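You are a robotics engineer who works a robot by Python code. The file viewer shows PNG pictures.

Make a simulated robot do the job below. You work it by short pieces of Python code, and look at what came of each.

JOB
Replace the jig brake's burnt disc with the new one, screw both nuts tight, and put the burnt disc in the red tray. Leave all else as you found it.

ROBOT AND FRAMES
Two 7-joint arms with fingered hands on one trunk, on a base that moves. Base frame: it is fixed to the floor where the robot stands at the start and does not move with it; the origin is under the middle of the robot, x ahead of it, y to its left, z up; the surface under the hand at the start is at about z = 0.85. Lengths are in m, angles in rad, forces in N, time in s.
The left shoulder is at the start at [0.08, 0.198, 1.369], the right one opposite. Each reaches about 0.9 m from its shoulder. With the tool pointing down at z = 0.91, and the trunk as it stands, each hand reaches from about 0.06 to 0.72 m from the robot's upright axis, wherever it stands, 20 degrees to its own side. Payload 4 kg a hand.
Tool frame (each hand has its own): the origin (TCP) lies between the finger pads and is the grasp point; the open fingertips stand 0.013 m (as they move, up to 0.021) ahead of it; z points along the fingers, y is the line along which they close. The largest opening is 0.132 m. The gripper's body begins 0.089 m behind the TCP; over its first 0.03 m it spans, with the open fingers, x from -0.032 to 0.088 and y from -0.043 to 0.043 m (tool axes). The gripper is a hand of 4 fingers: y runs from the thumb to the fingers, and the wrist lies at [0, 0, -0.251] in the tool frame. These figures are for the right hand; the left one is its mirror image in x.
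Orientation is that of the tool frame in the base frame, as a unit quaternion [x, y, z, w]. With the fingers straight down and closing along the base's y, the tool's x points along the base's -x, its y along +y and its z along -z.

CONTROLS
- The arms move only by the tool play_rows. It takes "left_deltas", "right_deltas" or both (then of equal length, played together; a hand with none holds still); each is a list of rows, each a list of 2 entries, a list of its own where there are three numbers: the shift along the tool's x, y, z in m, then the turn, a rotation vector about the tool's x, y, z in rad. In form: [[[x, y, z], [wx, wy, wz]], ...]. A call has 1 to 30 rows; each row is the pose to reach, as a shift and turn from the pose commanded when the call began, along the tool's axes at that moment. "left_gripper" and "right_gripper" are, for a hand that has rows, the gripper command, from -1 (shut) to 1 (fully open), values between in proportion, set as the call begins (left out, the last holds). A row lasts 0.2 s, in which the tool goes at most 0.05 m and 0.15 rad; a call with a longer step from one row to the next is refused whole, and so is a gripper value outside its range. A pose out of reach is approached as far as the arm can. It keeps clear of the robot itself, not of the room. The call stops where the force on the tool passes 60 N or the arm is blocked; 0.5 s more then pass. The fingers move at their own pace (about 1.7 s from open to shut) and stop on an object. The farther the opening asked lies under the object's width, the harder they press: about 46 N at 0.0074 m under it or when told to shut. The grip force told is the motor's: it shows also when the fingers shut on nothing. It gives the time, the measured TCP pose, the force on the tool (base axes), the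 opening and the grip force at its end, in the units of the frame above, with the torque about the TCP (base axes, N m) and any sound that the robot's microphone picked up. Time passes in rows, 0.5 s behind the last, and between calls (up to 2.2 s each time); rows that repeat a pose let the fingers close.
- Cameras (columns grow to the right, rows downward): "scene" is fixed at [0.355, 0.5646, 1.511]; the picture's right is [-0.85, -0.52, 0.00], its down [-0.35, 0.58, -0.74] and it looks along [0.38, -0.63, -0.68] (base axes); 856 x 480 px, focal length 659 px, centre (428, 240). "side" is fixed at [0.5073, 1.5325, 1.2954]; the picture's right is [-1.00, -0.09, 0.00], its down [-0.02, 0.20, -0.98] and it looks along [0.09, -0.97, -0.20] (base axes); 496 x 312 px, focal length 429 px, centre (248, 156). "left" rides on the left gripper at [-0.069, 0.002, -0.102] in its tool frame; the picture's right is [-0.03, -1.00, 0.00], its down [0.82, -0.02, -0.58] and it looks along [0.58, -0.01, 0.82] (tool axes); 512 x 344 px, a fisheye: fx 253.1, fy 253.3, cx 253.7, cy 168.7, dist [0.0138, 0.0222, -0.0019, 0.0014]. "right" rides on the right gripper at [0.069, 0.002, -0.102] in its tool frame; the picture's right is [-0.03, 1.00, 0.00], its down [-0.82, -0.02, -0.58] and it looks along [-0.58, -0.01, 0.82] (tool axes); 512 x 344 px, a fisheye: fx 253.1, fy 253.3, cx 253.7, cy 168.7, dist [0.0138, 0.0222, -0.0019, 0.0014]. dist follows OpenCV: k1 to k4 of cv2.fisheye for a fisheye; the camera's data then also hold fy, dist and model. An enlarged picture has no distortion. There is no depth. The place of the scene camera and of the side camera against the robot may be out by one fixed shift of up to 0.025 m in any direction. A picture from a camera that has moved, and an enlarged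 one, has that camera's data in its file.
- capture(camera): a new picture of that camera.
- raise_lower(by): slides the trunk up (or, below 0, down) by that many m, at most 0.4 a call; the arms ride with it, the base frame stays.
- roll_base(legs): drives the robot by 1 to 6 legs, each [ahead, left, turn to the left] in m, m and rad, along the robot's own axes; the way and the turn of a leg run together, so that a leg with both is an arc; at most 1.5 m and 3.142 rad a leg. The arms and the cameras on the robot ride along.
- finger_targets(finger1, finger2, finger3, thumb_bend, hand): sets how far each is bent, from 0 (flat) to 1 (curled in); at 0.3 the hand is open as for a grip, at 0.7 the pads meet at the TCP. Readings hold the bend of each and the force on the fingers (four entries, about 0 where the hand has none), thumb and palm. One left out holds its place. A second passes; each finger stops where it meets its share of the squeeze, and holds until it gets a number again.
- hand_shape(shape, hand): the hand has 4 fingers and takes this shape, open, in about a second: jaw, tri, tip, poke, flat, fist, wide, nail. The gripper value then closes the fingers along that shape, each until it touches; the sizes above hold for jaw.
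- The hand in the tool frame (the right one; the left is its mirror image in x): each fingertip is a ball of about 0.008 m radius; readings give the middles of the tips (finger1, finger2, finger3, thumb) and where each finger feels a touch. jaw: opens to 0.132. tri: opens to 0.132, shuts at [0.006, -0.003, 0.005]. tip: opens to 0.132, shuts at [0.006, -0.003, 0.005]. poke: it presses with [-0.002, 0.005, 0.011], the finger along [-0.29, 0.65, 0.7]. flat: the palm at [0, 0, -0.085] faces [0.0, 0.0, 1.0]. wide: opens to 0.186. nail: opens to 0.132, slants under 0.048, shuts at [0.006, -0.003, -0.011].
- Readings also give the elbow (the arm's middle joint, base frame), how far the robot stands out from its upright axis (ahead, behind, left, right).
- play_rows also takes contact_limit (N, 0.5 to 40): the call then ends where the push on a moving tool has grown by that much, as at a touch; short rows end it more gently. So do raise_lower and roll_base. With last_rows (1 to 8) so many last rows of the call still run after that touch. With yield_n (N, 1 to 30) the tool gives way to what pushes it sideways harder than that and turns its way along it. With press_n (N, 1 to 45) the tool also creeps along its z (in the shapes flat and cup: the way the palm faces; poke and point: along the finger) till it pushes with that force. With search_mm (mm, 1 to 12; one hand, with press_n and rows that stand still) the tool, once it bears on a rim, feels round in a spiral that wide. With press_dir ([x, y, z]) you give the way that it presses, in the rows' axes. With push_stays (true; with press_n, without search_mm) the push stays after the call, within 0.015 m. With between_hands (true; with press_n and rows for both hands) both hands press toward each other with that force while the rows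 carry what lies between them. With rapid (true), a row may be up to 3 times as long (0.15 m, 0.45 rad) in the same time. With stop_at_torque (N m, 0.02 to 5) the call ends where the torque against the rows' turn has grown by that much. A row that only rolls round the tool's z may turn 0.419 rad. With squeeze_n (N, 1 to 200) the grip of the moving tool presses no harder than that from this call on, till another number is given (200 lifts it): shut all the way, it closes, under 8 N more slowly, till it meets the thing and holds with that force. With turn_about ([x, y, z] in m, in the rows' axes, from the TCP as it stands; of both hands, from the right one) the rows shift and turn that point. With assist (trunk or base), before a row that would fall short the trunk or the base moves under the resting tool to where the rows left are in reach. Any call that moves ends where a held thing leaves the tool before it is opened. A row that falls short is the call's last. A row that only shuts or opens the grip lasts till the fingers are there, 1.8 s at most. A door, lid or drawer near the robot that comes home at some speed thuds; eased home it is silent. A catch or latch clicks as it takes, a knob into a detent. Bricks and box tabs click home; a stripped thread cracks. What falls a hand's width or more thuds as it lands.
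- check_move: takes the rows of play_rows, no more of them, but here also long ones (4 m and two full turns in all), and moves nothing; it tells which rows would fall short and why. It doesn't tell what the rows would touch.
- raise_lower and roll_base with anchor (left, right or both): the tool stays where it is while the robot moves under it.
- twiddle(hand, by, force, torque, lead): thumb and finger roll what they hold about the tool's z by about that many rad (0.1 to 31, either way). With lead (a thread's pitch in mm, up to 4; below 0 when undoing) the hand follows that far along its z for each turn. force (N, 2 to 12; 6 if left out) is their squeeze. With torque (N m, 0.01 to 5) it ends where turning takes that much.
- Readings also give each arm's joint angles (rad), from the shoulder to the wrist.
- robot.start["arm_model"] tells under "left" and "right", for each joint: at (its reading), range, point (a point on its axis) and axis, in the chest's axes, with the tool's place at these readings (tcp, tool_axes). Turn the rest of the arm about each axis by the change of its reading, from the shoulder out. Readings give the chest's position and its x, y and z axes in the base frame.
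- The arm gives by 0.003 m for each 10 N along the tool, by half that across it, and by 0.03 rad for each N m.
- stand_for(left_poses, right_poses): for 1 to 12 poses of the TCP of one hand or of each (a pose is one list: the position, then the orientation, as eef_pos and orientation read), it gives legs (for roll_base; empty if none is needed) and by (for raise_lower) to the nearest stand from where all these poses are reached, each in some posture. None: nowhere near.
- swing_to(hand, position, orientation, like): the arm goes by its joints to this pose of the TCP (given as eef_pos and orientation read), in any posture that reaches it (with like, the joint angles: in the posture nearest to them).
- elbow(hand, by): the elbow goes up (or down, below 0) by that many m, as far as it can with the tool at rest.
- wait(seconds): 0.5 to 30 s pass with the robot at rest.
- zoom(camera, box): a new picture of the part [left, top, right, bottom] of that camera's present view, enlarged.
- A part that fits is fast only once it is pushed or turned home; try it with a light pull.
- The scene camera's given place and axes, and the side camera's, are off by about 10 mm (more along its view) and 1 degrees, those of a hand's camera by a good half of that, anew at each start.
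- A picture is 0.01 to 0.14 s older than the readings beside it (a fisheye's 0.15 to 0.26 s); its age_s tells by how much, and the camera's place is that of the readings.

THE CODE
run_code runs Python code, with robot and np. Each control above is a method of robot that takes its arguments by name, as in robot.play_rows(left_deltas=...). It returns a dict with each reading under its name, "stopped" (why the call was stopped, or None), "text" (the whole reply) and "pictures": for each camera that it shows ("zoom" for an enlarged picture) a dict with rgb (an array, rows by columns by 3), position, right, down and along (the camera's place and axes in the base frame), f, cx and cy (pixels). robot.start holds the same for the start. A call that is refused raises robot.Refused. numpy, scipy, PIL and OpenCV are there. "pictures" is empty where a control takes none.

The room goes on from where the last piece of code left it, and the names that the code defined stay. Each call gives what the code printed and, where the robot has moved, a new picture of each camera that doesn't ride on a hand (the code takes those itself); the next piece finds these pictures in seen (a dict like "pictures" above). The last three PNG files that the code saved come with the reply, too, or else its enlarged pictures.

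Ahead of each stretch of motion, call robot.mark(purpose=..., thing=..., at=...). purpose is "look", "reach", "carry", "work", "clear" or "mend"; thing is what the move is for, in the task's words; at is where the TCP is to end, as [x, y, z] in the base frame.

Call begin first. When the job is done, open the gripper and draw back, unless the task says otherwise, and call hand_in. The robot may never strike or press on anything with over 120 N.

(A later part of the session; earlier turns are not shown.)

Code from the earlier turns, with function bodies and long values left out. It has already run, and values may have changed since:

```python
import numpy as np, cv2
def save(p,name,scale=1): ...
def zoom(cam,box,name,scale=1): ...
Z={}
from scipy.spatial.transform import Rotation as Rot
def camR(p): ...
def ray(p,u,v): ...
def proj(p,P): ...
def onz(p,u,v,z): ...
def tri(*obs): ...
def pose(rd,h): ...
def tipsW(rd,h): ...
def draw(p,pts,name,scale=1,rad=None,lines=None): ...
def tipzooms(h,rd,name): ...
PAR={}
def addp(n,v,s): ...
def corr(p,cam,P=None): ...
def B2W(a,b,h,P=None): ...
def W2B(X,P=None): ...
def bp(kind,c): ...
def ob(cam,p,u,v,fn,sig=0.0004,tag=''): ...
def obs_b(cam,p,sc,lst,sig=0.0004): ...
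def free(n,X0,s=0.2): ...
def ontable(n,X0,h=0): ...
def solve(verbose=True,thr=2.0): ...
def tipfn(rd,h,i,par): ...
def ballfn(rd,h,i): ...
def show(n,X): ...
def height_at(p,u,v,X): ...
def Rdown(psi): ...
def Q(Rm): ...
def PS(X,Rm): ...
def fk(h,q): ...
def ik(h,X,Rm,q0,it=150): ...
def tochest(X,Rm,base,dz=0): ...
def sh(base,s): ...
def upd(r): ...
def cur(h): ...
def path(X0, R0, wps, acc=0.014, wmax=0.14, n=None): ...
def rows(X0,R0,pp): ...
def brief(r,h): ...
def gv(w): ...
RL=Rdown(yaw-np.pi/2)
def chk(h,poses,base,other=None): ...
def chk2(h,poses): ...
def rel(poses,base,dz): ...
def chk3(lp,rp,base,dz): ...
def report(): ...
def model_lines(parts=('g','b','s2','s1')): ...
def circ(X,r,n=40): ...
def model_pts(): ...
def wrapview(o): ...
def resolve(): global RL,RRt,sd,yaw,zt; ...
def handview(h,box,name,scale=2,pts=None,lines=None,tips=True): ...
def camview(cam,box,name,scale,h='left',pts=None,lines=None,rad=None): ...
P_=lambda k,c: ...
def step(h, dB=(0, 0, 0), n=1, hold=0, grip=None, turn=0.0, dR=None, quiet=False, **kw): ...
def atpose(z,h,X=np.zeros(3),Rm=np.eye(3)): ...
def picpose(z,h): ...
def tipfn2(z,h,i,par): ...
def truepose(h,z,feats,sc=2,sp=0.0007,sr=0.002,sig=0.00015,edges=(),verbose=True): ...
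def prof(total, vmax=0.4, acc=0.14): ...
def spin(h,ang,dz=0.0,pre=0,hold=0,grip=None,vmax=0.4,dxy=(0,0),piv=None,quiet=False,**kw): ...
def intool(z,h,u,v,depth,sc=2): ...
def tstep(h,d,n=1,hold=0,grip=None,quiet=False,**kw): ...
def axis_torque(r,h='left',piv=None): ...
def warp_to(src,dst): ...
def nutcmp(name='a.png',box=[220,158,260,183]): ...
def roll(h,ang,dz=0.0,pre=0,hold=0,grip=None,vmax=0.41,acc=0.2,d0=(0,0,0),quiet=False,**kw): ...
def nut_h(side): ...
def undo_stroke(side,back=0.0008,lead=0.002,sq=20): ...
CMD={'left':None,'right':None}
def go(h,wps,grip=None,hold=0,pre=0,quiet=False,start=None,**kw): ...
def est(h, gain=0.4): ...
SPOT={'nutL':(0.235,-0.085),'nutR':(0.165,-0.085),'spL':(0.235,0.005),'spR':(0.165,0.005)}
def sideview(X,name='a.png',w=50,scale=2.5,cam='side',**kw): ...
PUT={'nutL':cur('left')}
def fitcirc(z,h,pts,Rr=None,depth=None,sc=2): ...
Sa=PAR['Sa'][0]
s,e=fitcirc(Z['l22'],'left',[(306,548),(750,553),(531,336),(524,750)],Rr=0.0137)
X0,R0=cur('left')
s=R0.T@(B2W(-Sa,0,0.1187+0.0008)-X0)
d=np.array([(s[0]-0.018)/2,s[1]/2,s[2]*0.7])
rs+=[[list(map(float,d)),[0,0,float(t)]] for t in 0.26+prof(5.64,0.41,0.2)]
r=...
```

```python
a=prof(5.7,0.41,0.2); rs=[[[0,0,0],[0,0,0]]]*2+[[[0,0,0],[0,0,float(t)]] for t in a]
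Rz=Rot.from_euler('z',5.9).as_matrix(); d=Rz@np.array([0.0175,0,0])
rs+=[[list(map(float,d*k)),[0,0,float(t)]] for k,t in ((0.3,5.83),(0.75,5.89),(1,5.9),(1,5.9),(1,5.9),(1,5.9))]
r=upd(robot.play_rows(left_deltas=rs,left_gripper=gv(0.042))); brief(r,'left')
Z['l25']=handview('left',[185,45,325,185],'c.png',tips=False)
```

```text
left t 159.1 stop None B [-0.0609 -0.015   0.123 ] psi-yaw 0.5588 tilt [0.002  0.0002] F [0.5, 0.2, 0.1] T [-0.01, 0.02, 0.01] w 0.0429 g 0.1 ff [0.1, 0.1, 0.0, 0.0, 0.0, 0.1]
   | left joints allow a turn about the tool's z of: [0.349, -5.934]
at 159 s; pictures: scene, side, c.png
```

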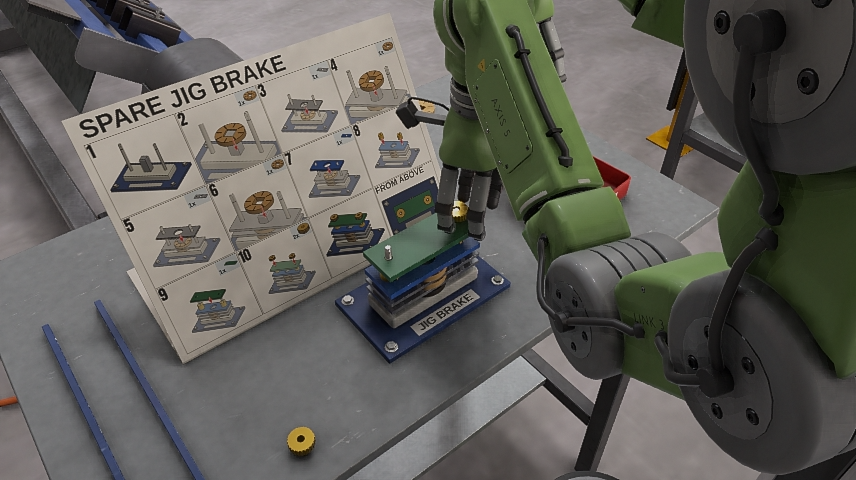

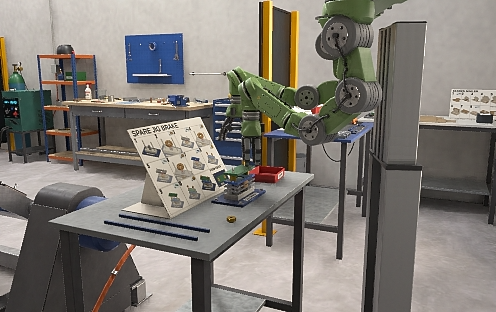

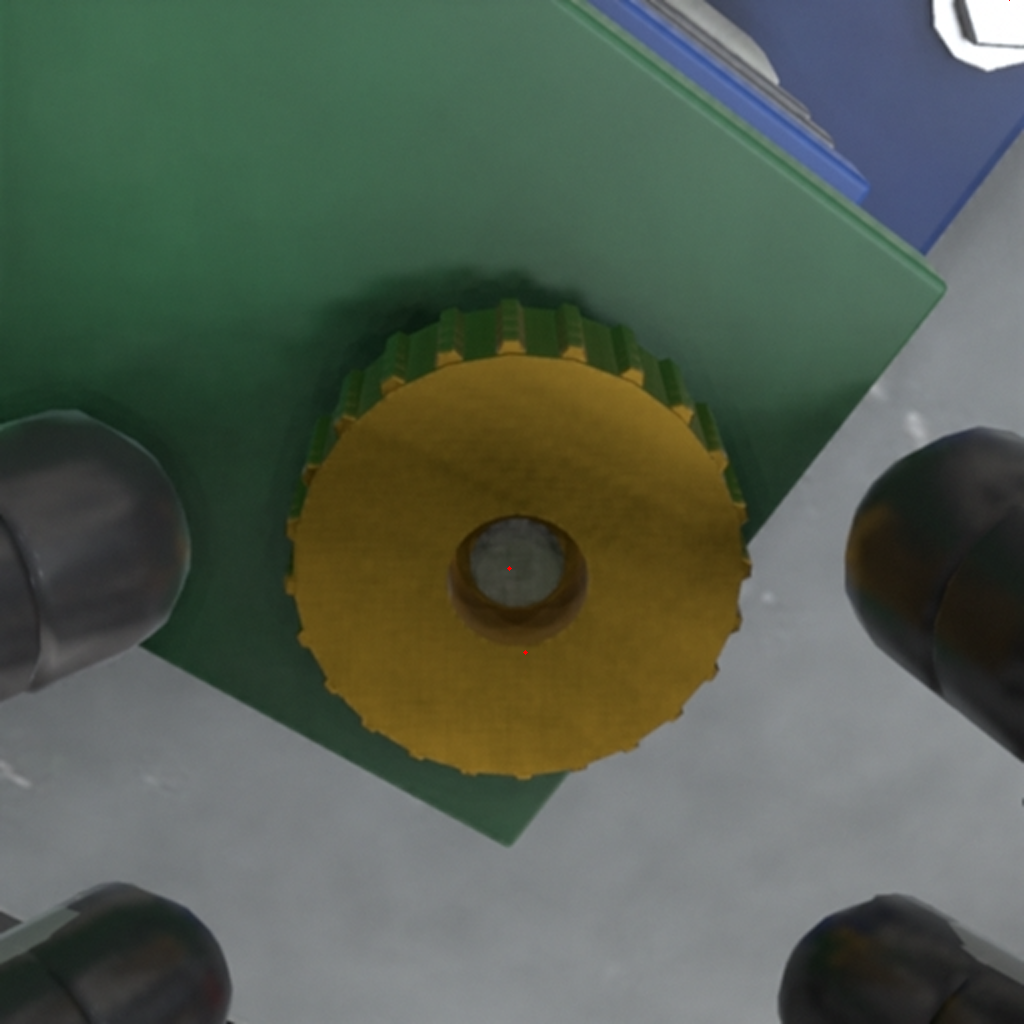

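```python
print(fitcirc(Z['l25'],'left',[(293,570),(743,565),(514,356),(522,775)],Rr=0.0137))
r=tstep('left',[-0.0003,0.0003,0],hold=8,grip=-1,squeeze_n=10,quiet=True)
r=spin('left',-4.15,vmax=0.149,dz=-0.003); axis_torque(r)
r=tstep('left',[0,0,-0.002],hold=2)
Z['l26']=handview('left',[185,45,325,185],'c.png',tips=False)
z=zoom('right',[320,270,370,320],'a.png',1.5)
z=sideview(B2W(-Sa,0,0.12),'b.png',scale=2,cam='scene',w=80)
```

```text
(array([-0.0188,  0.0005, -0.0014]), np.float64(3.019915648954166e-06))
left t 168.2 stop None B [-0.0318  0.0024  0.1287] psi-yaw -1.5714 tilt [-0.0033 -0.0023] F [-0.2, 0.1, -0.6] T [-0.04, 0.0, 0.01] w 0.0144 g 10.1 ff [9.0, 0.0, 0.0, 0.0, 9.0, 0.0]
   | left_touch: [[-0.0183, 0.0134, 0.0052], -, -, [-0.0191, -0.0129, 0.0046]]
   | left joints allow a turn about the tool's z of: [4.538, -1.92]
  torque about stud 0.014 F tool [ 0.  -0.2  0.6]
left t 168.8 stop None B [-0.0336  0.0006  0.13  ] psi-yaw -1.5714 tilt [-0.0049 -0.0035] F [-0.3, -1.3, -0.8] T [0.01, 0.01, -0.02] w 0.0144 g 9.9 ff [9.2, 0.0, 0.0, 0.0, 8.9, 0.0]
   | left_touch: [[-0.0183, 0.0136, 0.005], -, -, [-0.0191, -0.0132, 0.0047]]
   | left joints allow a turn about the tool's z of: [4.538, -1.92]
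at 169 s; pictures: scene, side, c.png, a.png, b.png
```

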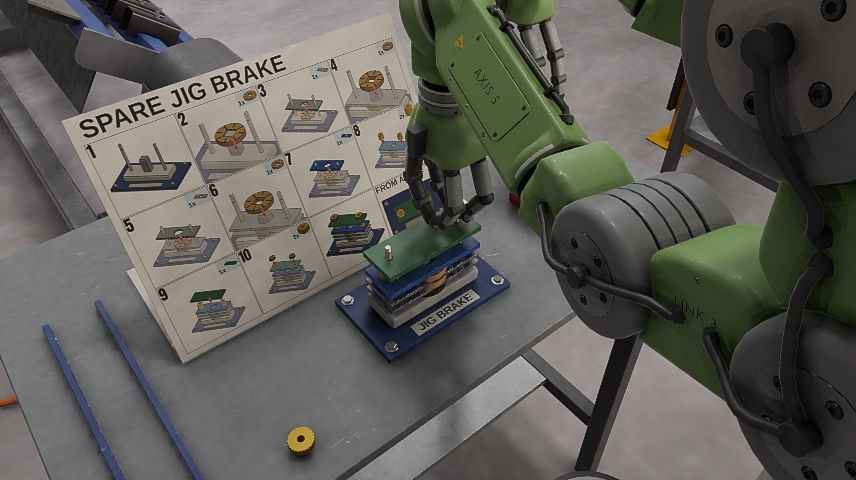

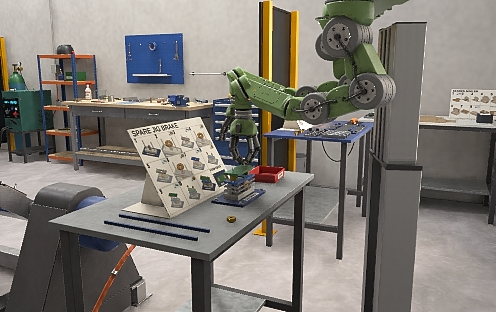

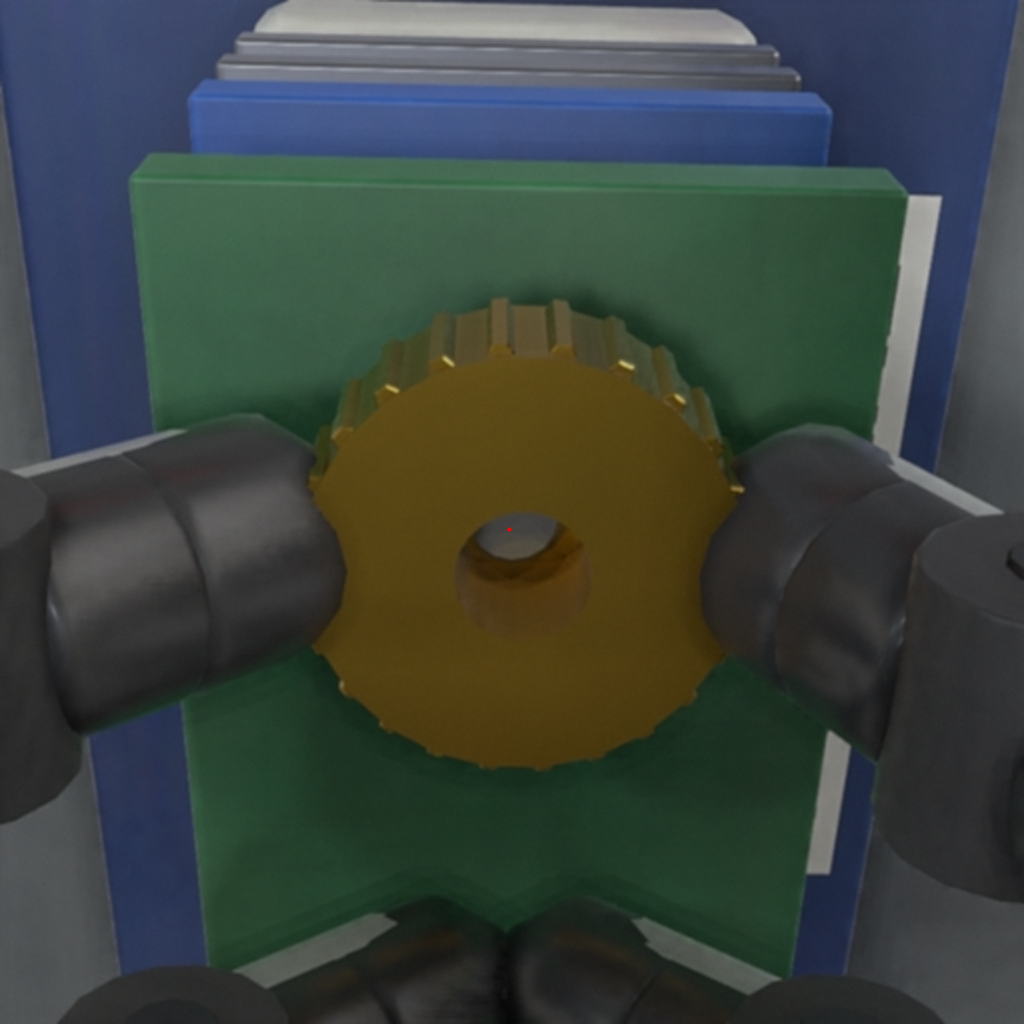

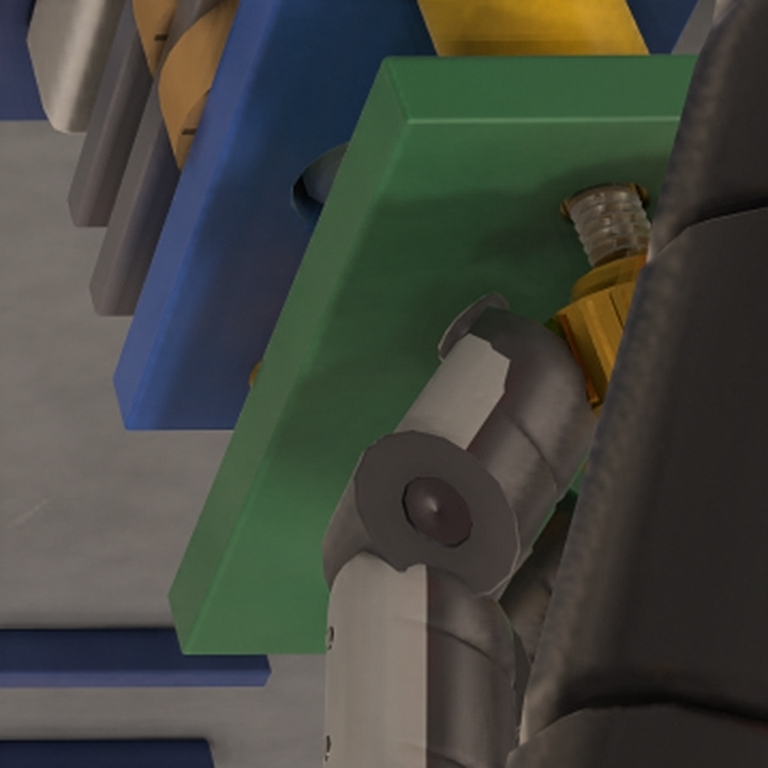

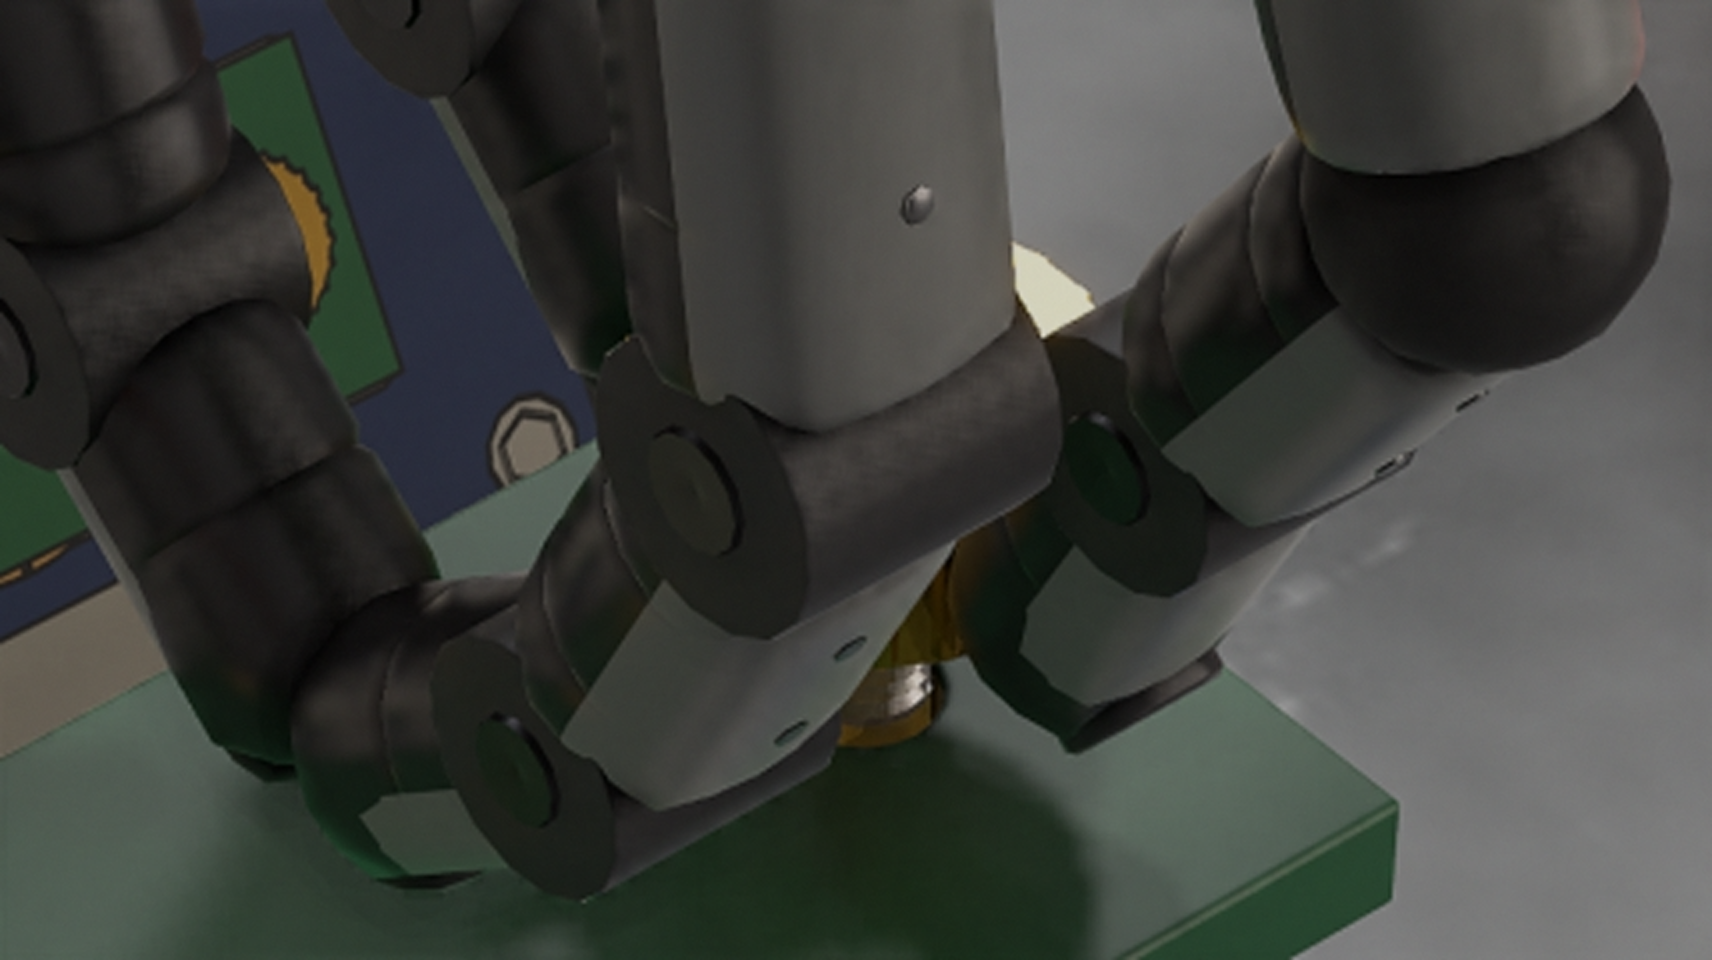

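```python
X0,R0=cur('left'); a,b=SPOT['nutR']; a+=0.018
robot.mark(purpose='carry',thing='right nut',at=list(map(float,B2W(a,b,0.016))))
r=go('left',[(X0+[0,0,0.032],RL,0.009,0.012),(B2W(0.13,-0.065,0.16),RL,0.04,0.04),(B2W(a,b,0.07),RL,0.04,0.02),(B2W(a,b,0.02),RL,0.015,0)])
r=step('left',(0,0,-0.008),n=6,contact_limit=2.0)
Z['l20']=handview('left',[185,45,325,185],'c.png',tips=False)
```

```text
left t 172.6 stop None B [ 0.1839 -0.085   0.019 ] psi-yaw -1.5714 tilt [0.0033 0.0023] F [-0.2, -0.1, 0.0] T [0.03, -0.02, 0.0] w 0.0144 g 9.6 ff [9.0, 0.0, 0.1, 0.1, 8.9, 0.0]
   | left_touch: [[-0.0186, 0.0125, 0.0044], -, -, [-0.0189, -0.0128, 0.0053]]
   | left joints allow a turn about the tool's z of: [3.491, -2.793]
left t 174.1 stop stopped in row 5 (left hand): the force on the tool changed by as much as was asked; the commanded pose now lies on the row's line, as far along as the tool got B [ 0.1833 -0.0856  0.0148] psi-yaw -1.5714 tilt [ 0.0028 -0.0005] F [-0.5, -0.7, 0.4] T [-0.05, -0.02, -0.01] w 0.0151 g 10.1 ff [9.5, 0.0, 0.0, 0.1, 9.4, 0.0]
   | left_touch: [[-0.0183, 0.0115, 0.0051], -, -, [-0.0186, -0.0139, 0.0049]]
   | left joints allow a turn about the tool's z of: [3.491, -2.793]
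   | stopped in row 5 (left hand): the force on the tool changed by as much as was asked; the commanded pose now lies on the row's line, as far along as the tool got
at 174 s; pictures: scene, side, c.png
```

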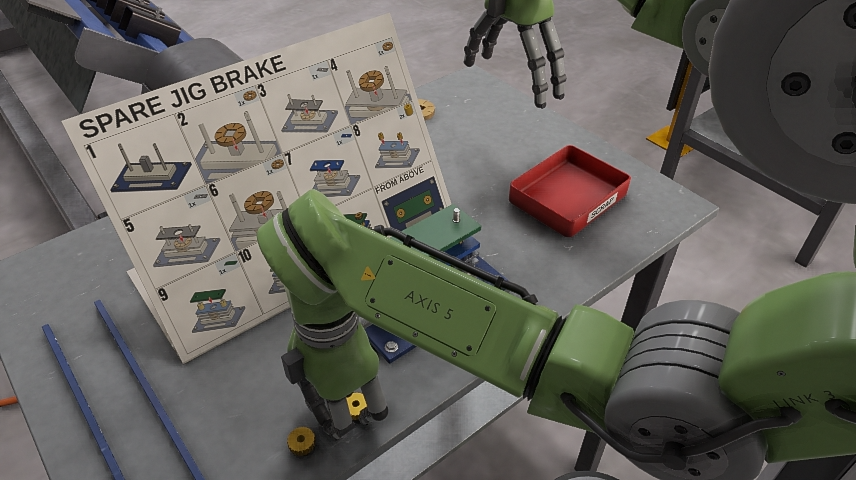

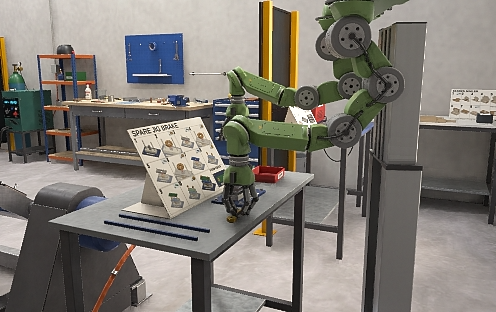

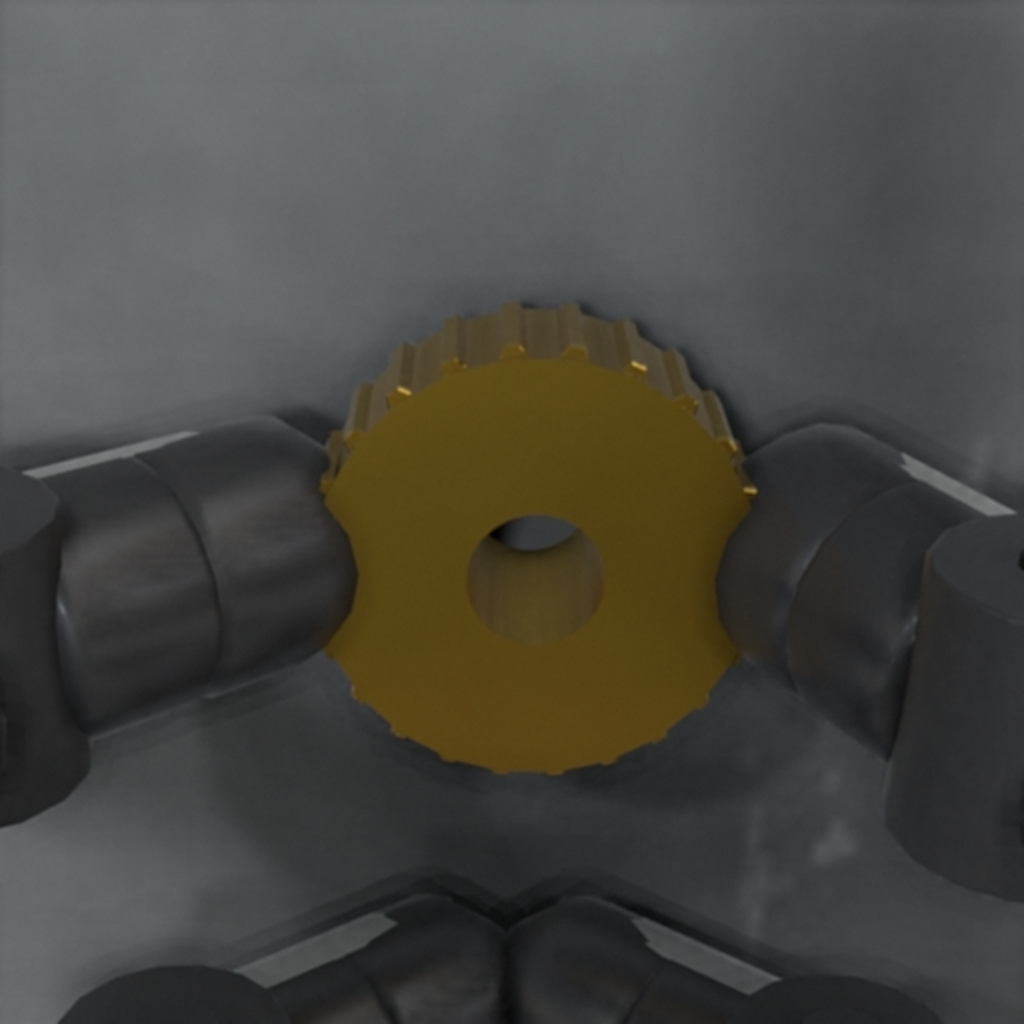

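```python
PUT['nutR']=cur('left'); X0,R0=cur('left')
robot.mark(purpose='clear',thing='right nut',at=list(map(float,X0+[0,0,0.05])))
r=tstep('left',[0,0,-0.0005],hold=1,grip=gv(0.042),quiet=True)
robot.mark(purpose='reach',thing='green plate',at=list(map(float,B2W(0,0,0.1055))))
r=go('left',[(X0+[0,0,0.06],RL,0.025,0.03),(B2W(0.12,-0.06,0.165),RL,0.045,0.04),(B2W(0,0,0.155),RL,0.04,0.025),(B2W(0,0,0.1055),RL,0.012,0)],grip=gv(0.068),hold=3)
print(r['left_fingertips'])
FULL=[96,0,416,320]
Z['g0']=handview('left',[110,0,400,290],'c.png',tips=True,lines=model_lines(('g',)))
z=camview('side',[210,150,270,188],'b.png',2.5)
```

```text
left t 179.4 stop None B [0.0005 0.0012 0.1068] psi-yaw -1.5714 tilt [0.0033 0.0023] F [-0.2, -0.1, -0.6] T [0.0, -0.02, 0.0] w 0.067 g 0.0 ff [0.0, 0.1, 0.0, 0.0, 0.0, 0.0]
   | left joints allow a turn about the tool's z of: [4.363, -2.094]
[[-0.0187, 0.0425, 0.0051], [0.0179, 0.0422, 0.0063], [0.0179, -0.0419, 0.0045], [-0.0193, -0.0418, 0.0046]]
at 179 s; pictures: scene, side, c.png, b.png
```

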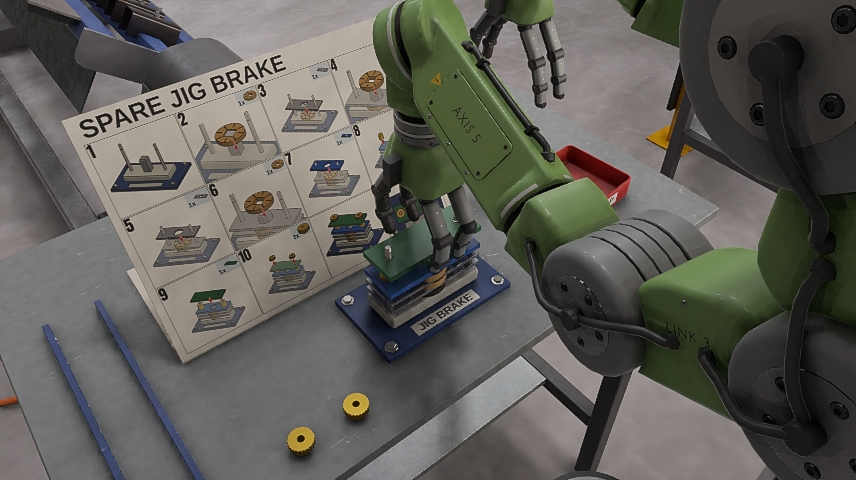

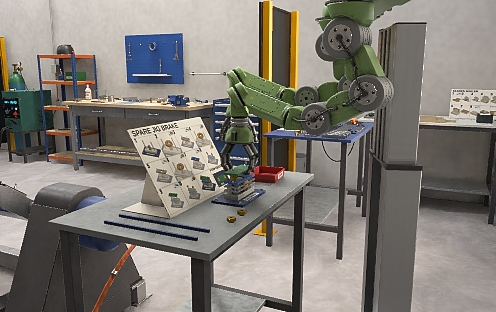

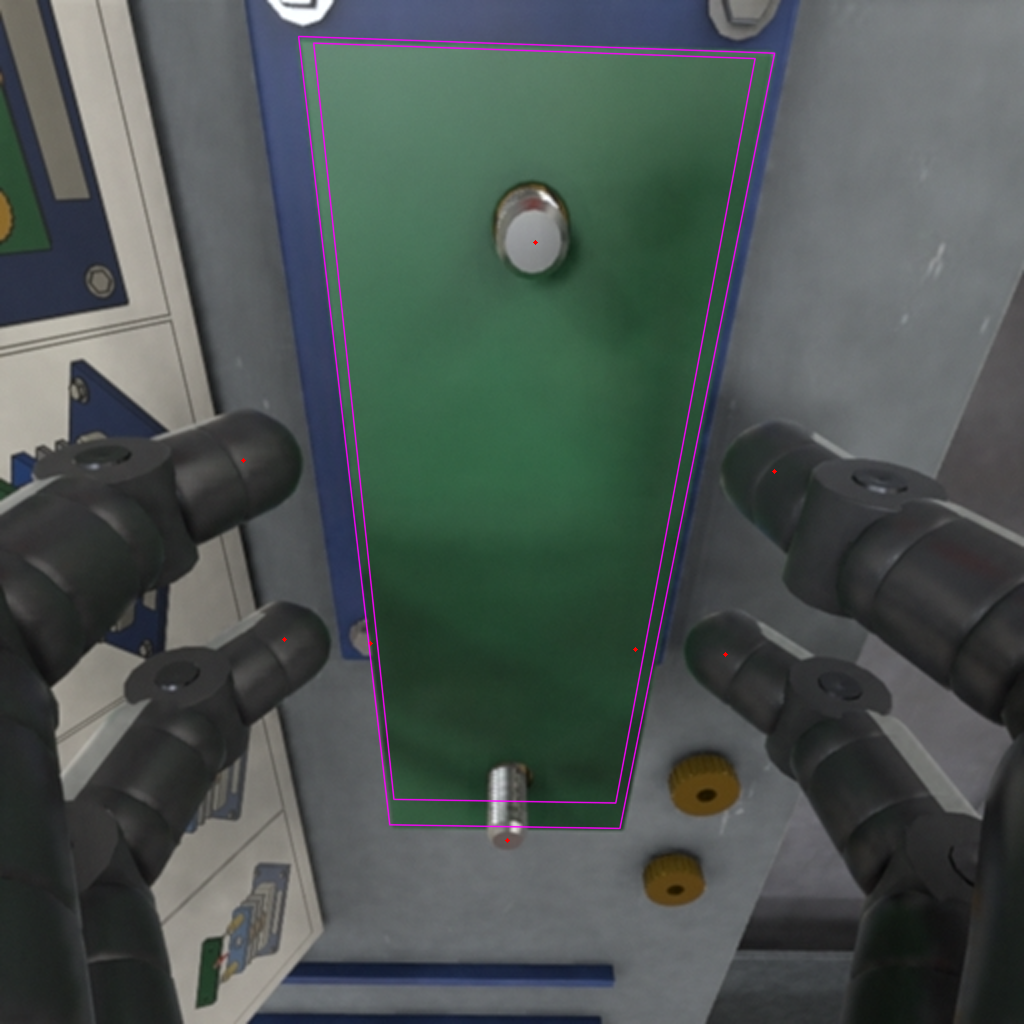

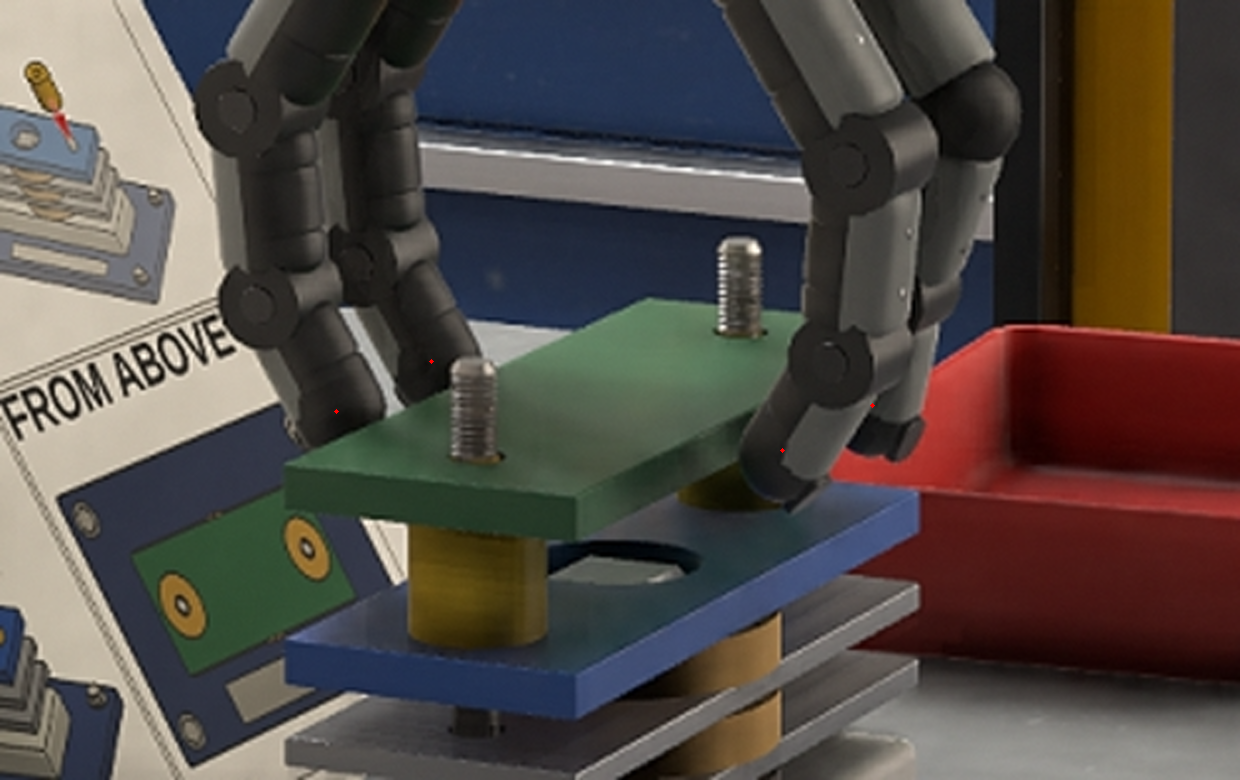

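```python
def fix(h,Xt,Rt,Xg,Rg,hold=0,grip=None,n=1,quiet=False,**kw):
    # small correction from a true pose to a goal pose
    d=Rt.T@(Xg-Xt); w=Rot.from_matrix(Rt.T@Rg).as_rotvec()
    rs=[[list(map(float,d*(i+1)/n)),list(map(float,w*(i+1)/n))] for i in range(n)]; rs+=[rs[-1]]*hold
    a={h+'_deltas':rs}
    if grip is not None: a[h+'_gripper']=float(grip)
    r=upd(robot.play_rows(**a,**kw)); CMD[h]=(Xg,Rg)
    if not quiet: brief(r,h)
    return r
Xt,Rt=truepose('left',Z['g0'],[(P_('stud','R'),533,240),(P_('stud','L'),507,839)])
r=fix('left',Xt,Rt,B2W(0,0,0.1053),RL,hold=5,grip=gv(0.0495),squeeze_n=30); print(r['left_fingertips'])
Z['g1']=handview('left',[110,0,400,290],'b.png',tips=False,lines=model_lines(('g',)))
robot.mark(purpose='carry',thing='green plate',at=list(map(float,B2W(0.3705,0.055,0.019))))
r=step('left',(0,0,0.006),n=2,hold=2); print(r['left_fingertips'])
Z['g2']=handview('left',[110,0,400,290],'c.png',tips=False)
z=camview('side',[210,150,270,188],'a.png',2.5)
```

```text
true B [-0.      0.0006  0.107 ] psi -1.5706 corr [-0.4035 -0.0436  0.1983  0.1055 -0.0783 -0.1298] maxres mm 0.02
left t 181.1 stop None B [-0.0003 -0.0017  0.1057] psi-yaw -1.5714 tilt [0.0033 0.0023] F [0.3, 0.4, -0.8] T [-0.03, 0.0, 0.02] w 0.0506 g 5.2 ff [4.6, 4.3, 4.5, 0.0, 4.6, 0.1]
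   | left_touch: [[-0.019, 0.0274, 0.0048], [0.0176, 0.0271, 0.0047], [0.0181, -0.0278, 0.0052], [-0.0195, -0.0267, 0.0048]]
   | left joints allow a turn about the tool's z of: [4.363, -2.094]
[[-0.0175, 0.0336, 0.0051], [0.0181, 0.033, 0.0051], [0.0176, -0.0332, 0.0049], [-0.0192, -0.0329, 0.0053]]
left t 182.1 stop None B [-0.0008  0.0004  0.1088] psi-yaw -1.5714 tilt [0.0033 0.0023] F [0.4, 1.0, -2.4] T [0.02, -0.01, -0.05] w 0.05 g 5.0 ff [3.9, 3.7, 3.6, 0.0, 3.9, 0.1]
   | left_touch: [[-0.0183, 0.0269, 0.0056], [0.0174, 0.0269, 0.0054], [0.0177, -0.0274, 0.005], [-0.0192, -0.027, 0.005]]
   | left joints allow a turn about the tool's z of: [4.363, -2.094]
[[-0.0175, 0.0336, 0.0051], [0.0181, 0.033, 0.0051], [0.0176, -0.0332, 0.0049], [-0.0192, -0.0329, 0.0053]]
at 182 s; pictures: scene, side, b.png, c.png, a.png
```

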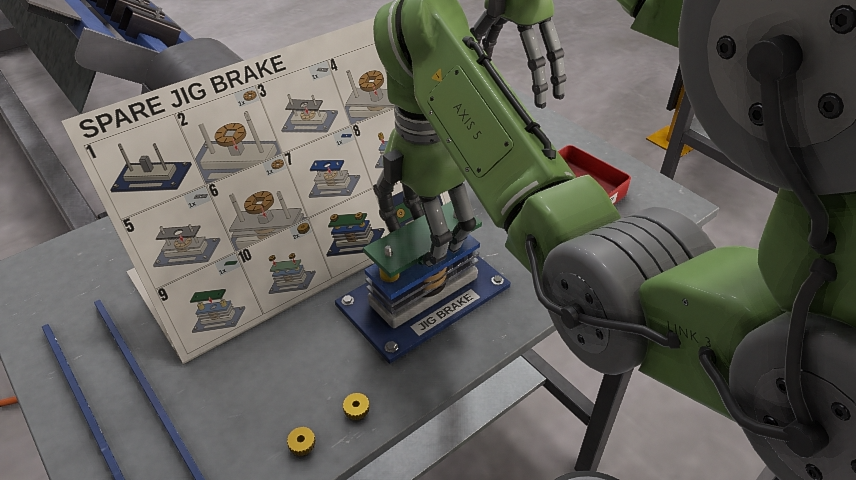

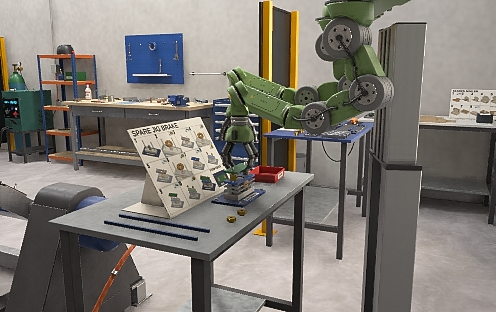

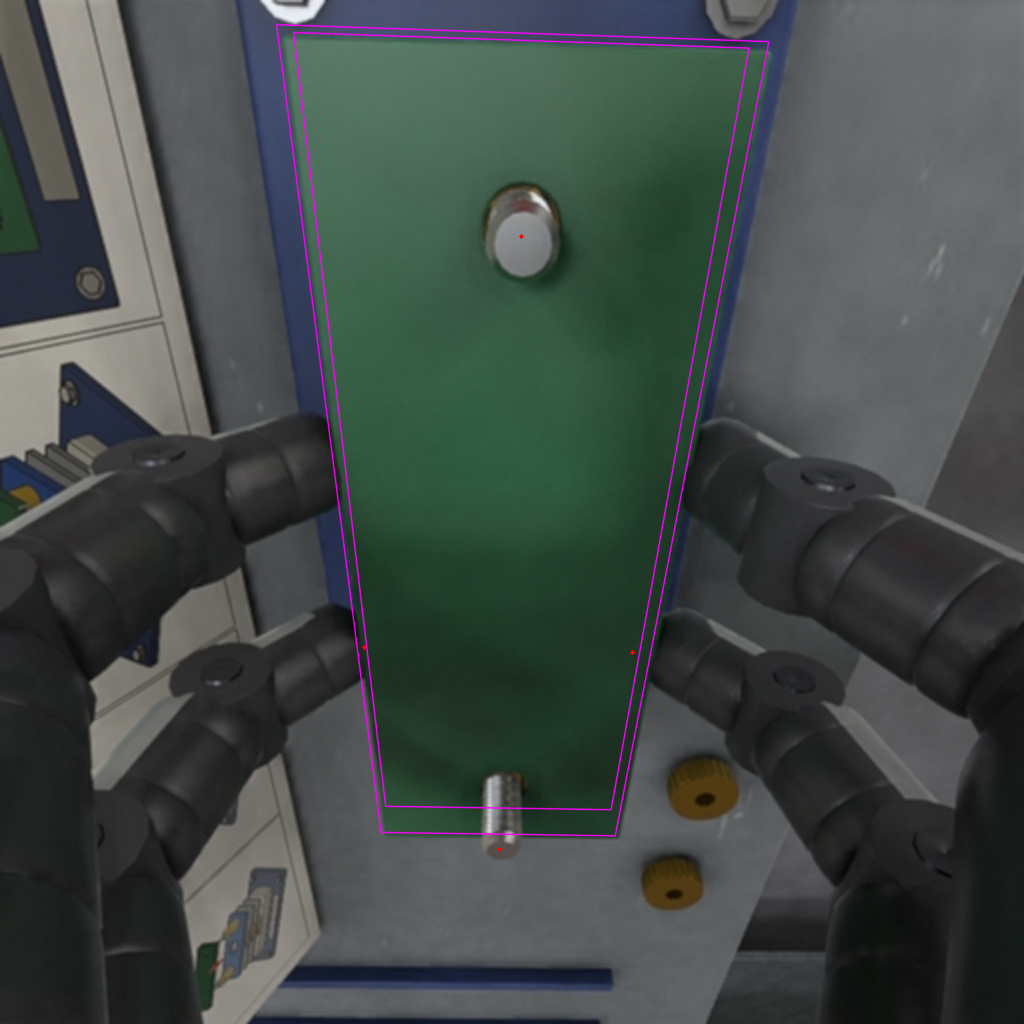

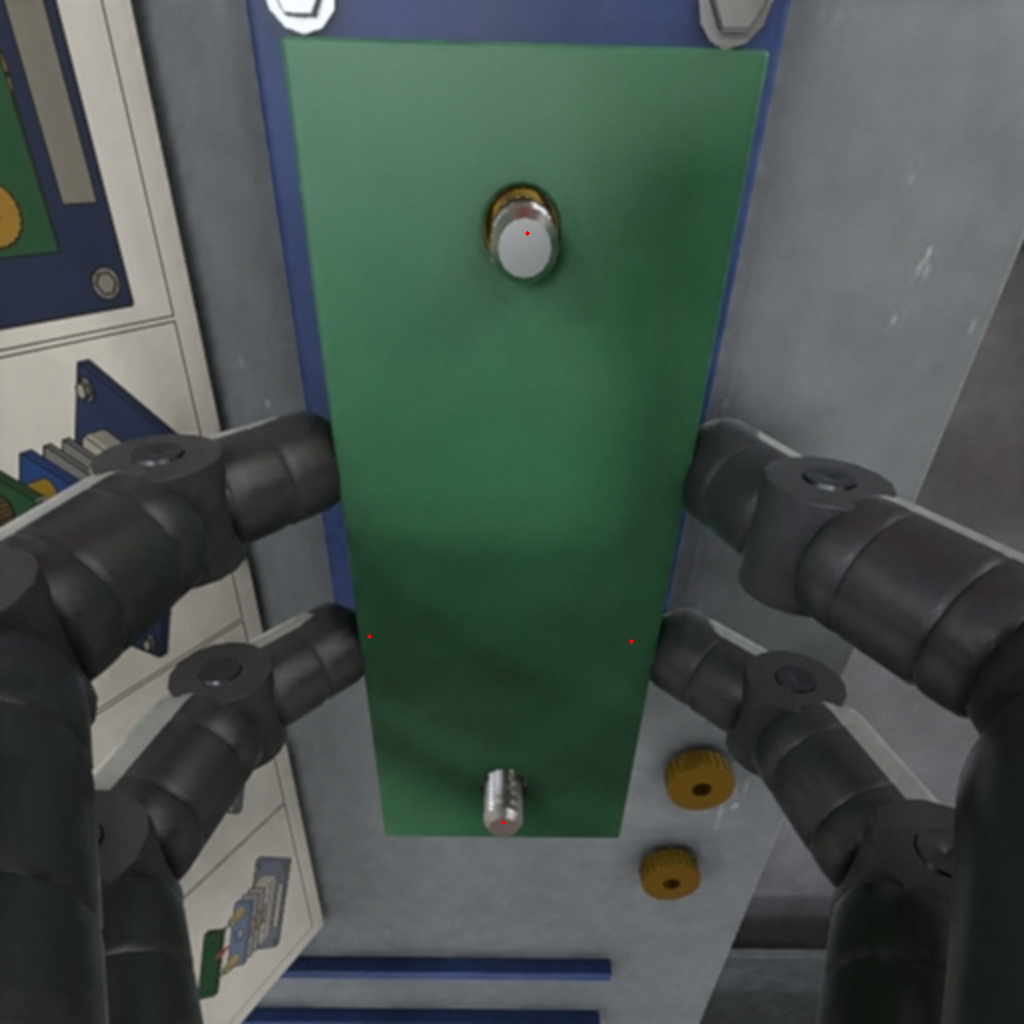

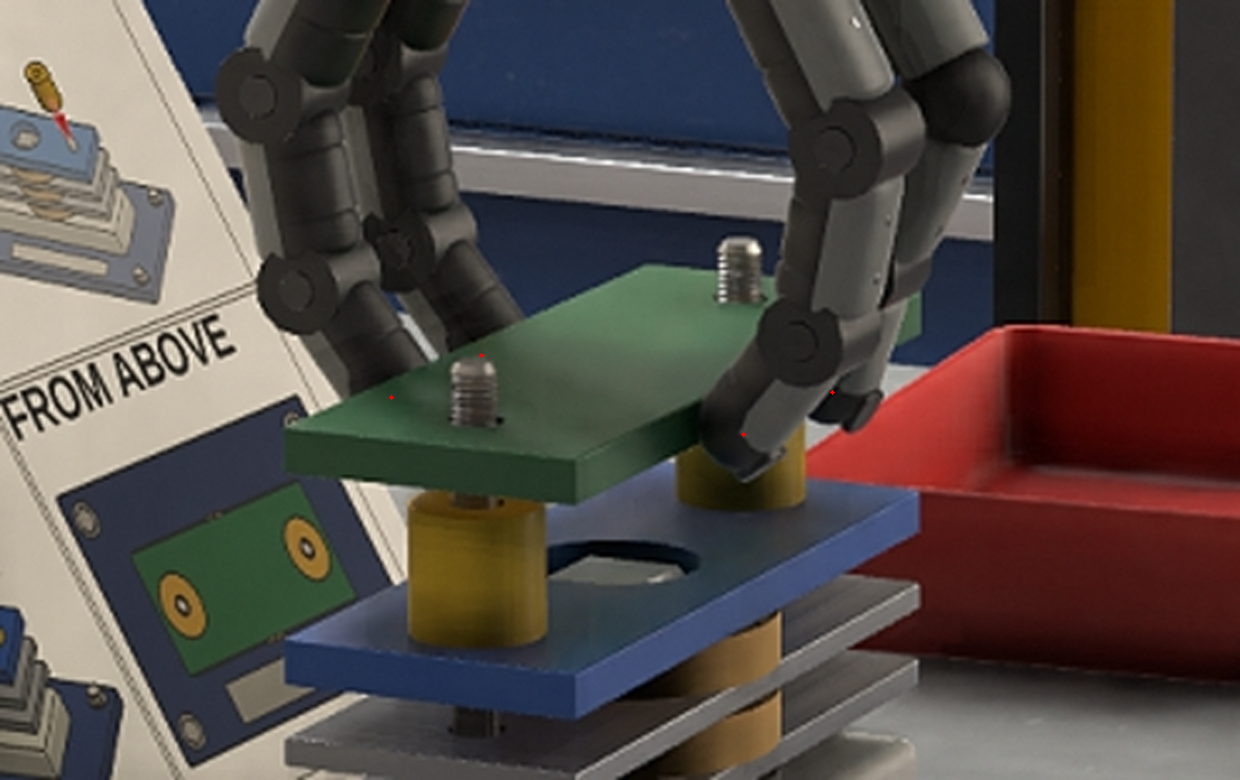

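```python
RA=0.3705; SPOT['green']=(RA,-0.036); SPOT['stack']=(RA,0.06)
X0,R0=cur('left'); X0=B2W(0,0,0.1113); a,b=SPOT['green']
robot.mark(purpose='carry',thing='green plate',at=list(map(float,B2W(a,b,0.0186))))
r=go('left',[(B2W(0,0,0.155),RL,0.009,0.012),(B2W(0.25,-0.03,0.15),RL,0.045,0.06),(B2W(a,b,0.075),RL,0.04,0.025),(B2W(a,b,0.027),RL,0.015,0)],start=(X0,RL),grip=gv(0.046),pre=1,hold=2)
print(r['left_fingertips'])
rl=[[B2W(x,-0.069,0.0095),B2W(x,0.25,0.0095)] for x in (0.3353,0.3413,0.3998,0.4053)]
Z['g3']=handview('left',[60,0,450,300],'c.png',tips=False,lines=rl,pts=[])
z=sideview(B2W(a,b,0.02),scale=2,w=90)
```

```text
left t 187.7 stop None B [ 0.3699 -0.0343  0.0244] psi-yaw -1.5731 tilt [-0.0016 -0.0012] F [0.0, 0.7, -0.7] T [0.06, -0.02, 0.0] w 0.0491 g 19.4 ff [16.1, 16.4, 16.4, 0.1, 16.0, 0.0]
   | left_touch: [[-0.0177, 0.027, 0.0046], [0.0177, 0.027, 0.0043], [0.0184, -0.0277, 0.0051], [-0.0196, -0.0278, 0.0056]]
   | left joints allow a turn about the tool's z of: [2.967, -3.142]
[[-0.0182, 0.0325, 0.005], [0.0177, 0.0319, 0.0044], [0.0181, -0.0313, 0.0049], [-0.0194, -0.0317, 0.0055]]
at 188 s; pictures: scene, side, c.png, a.png
```

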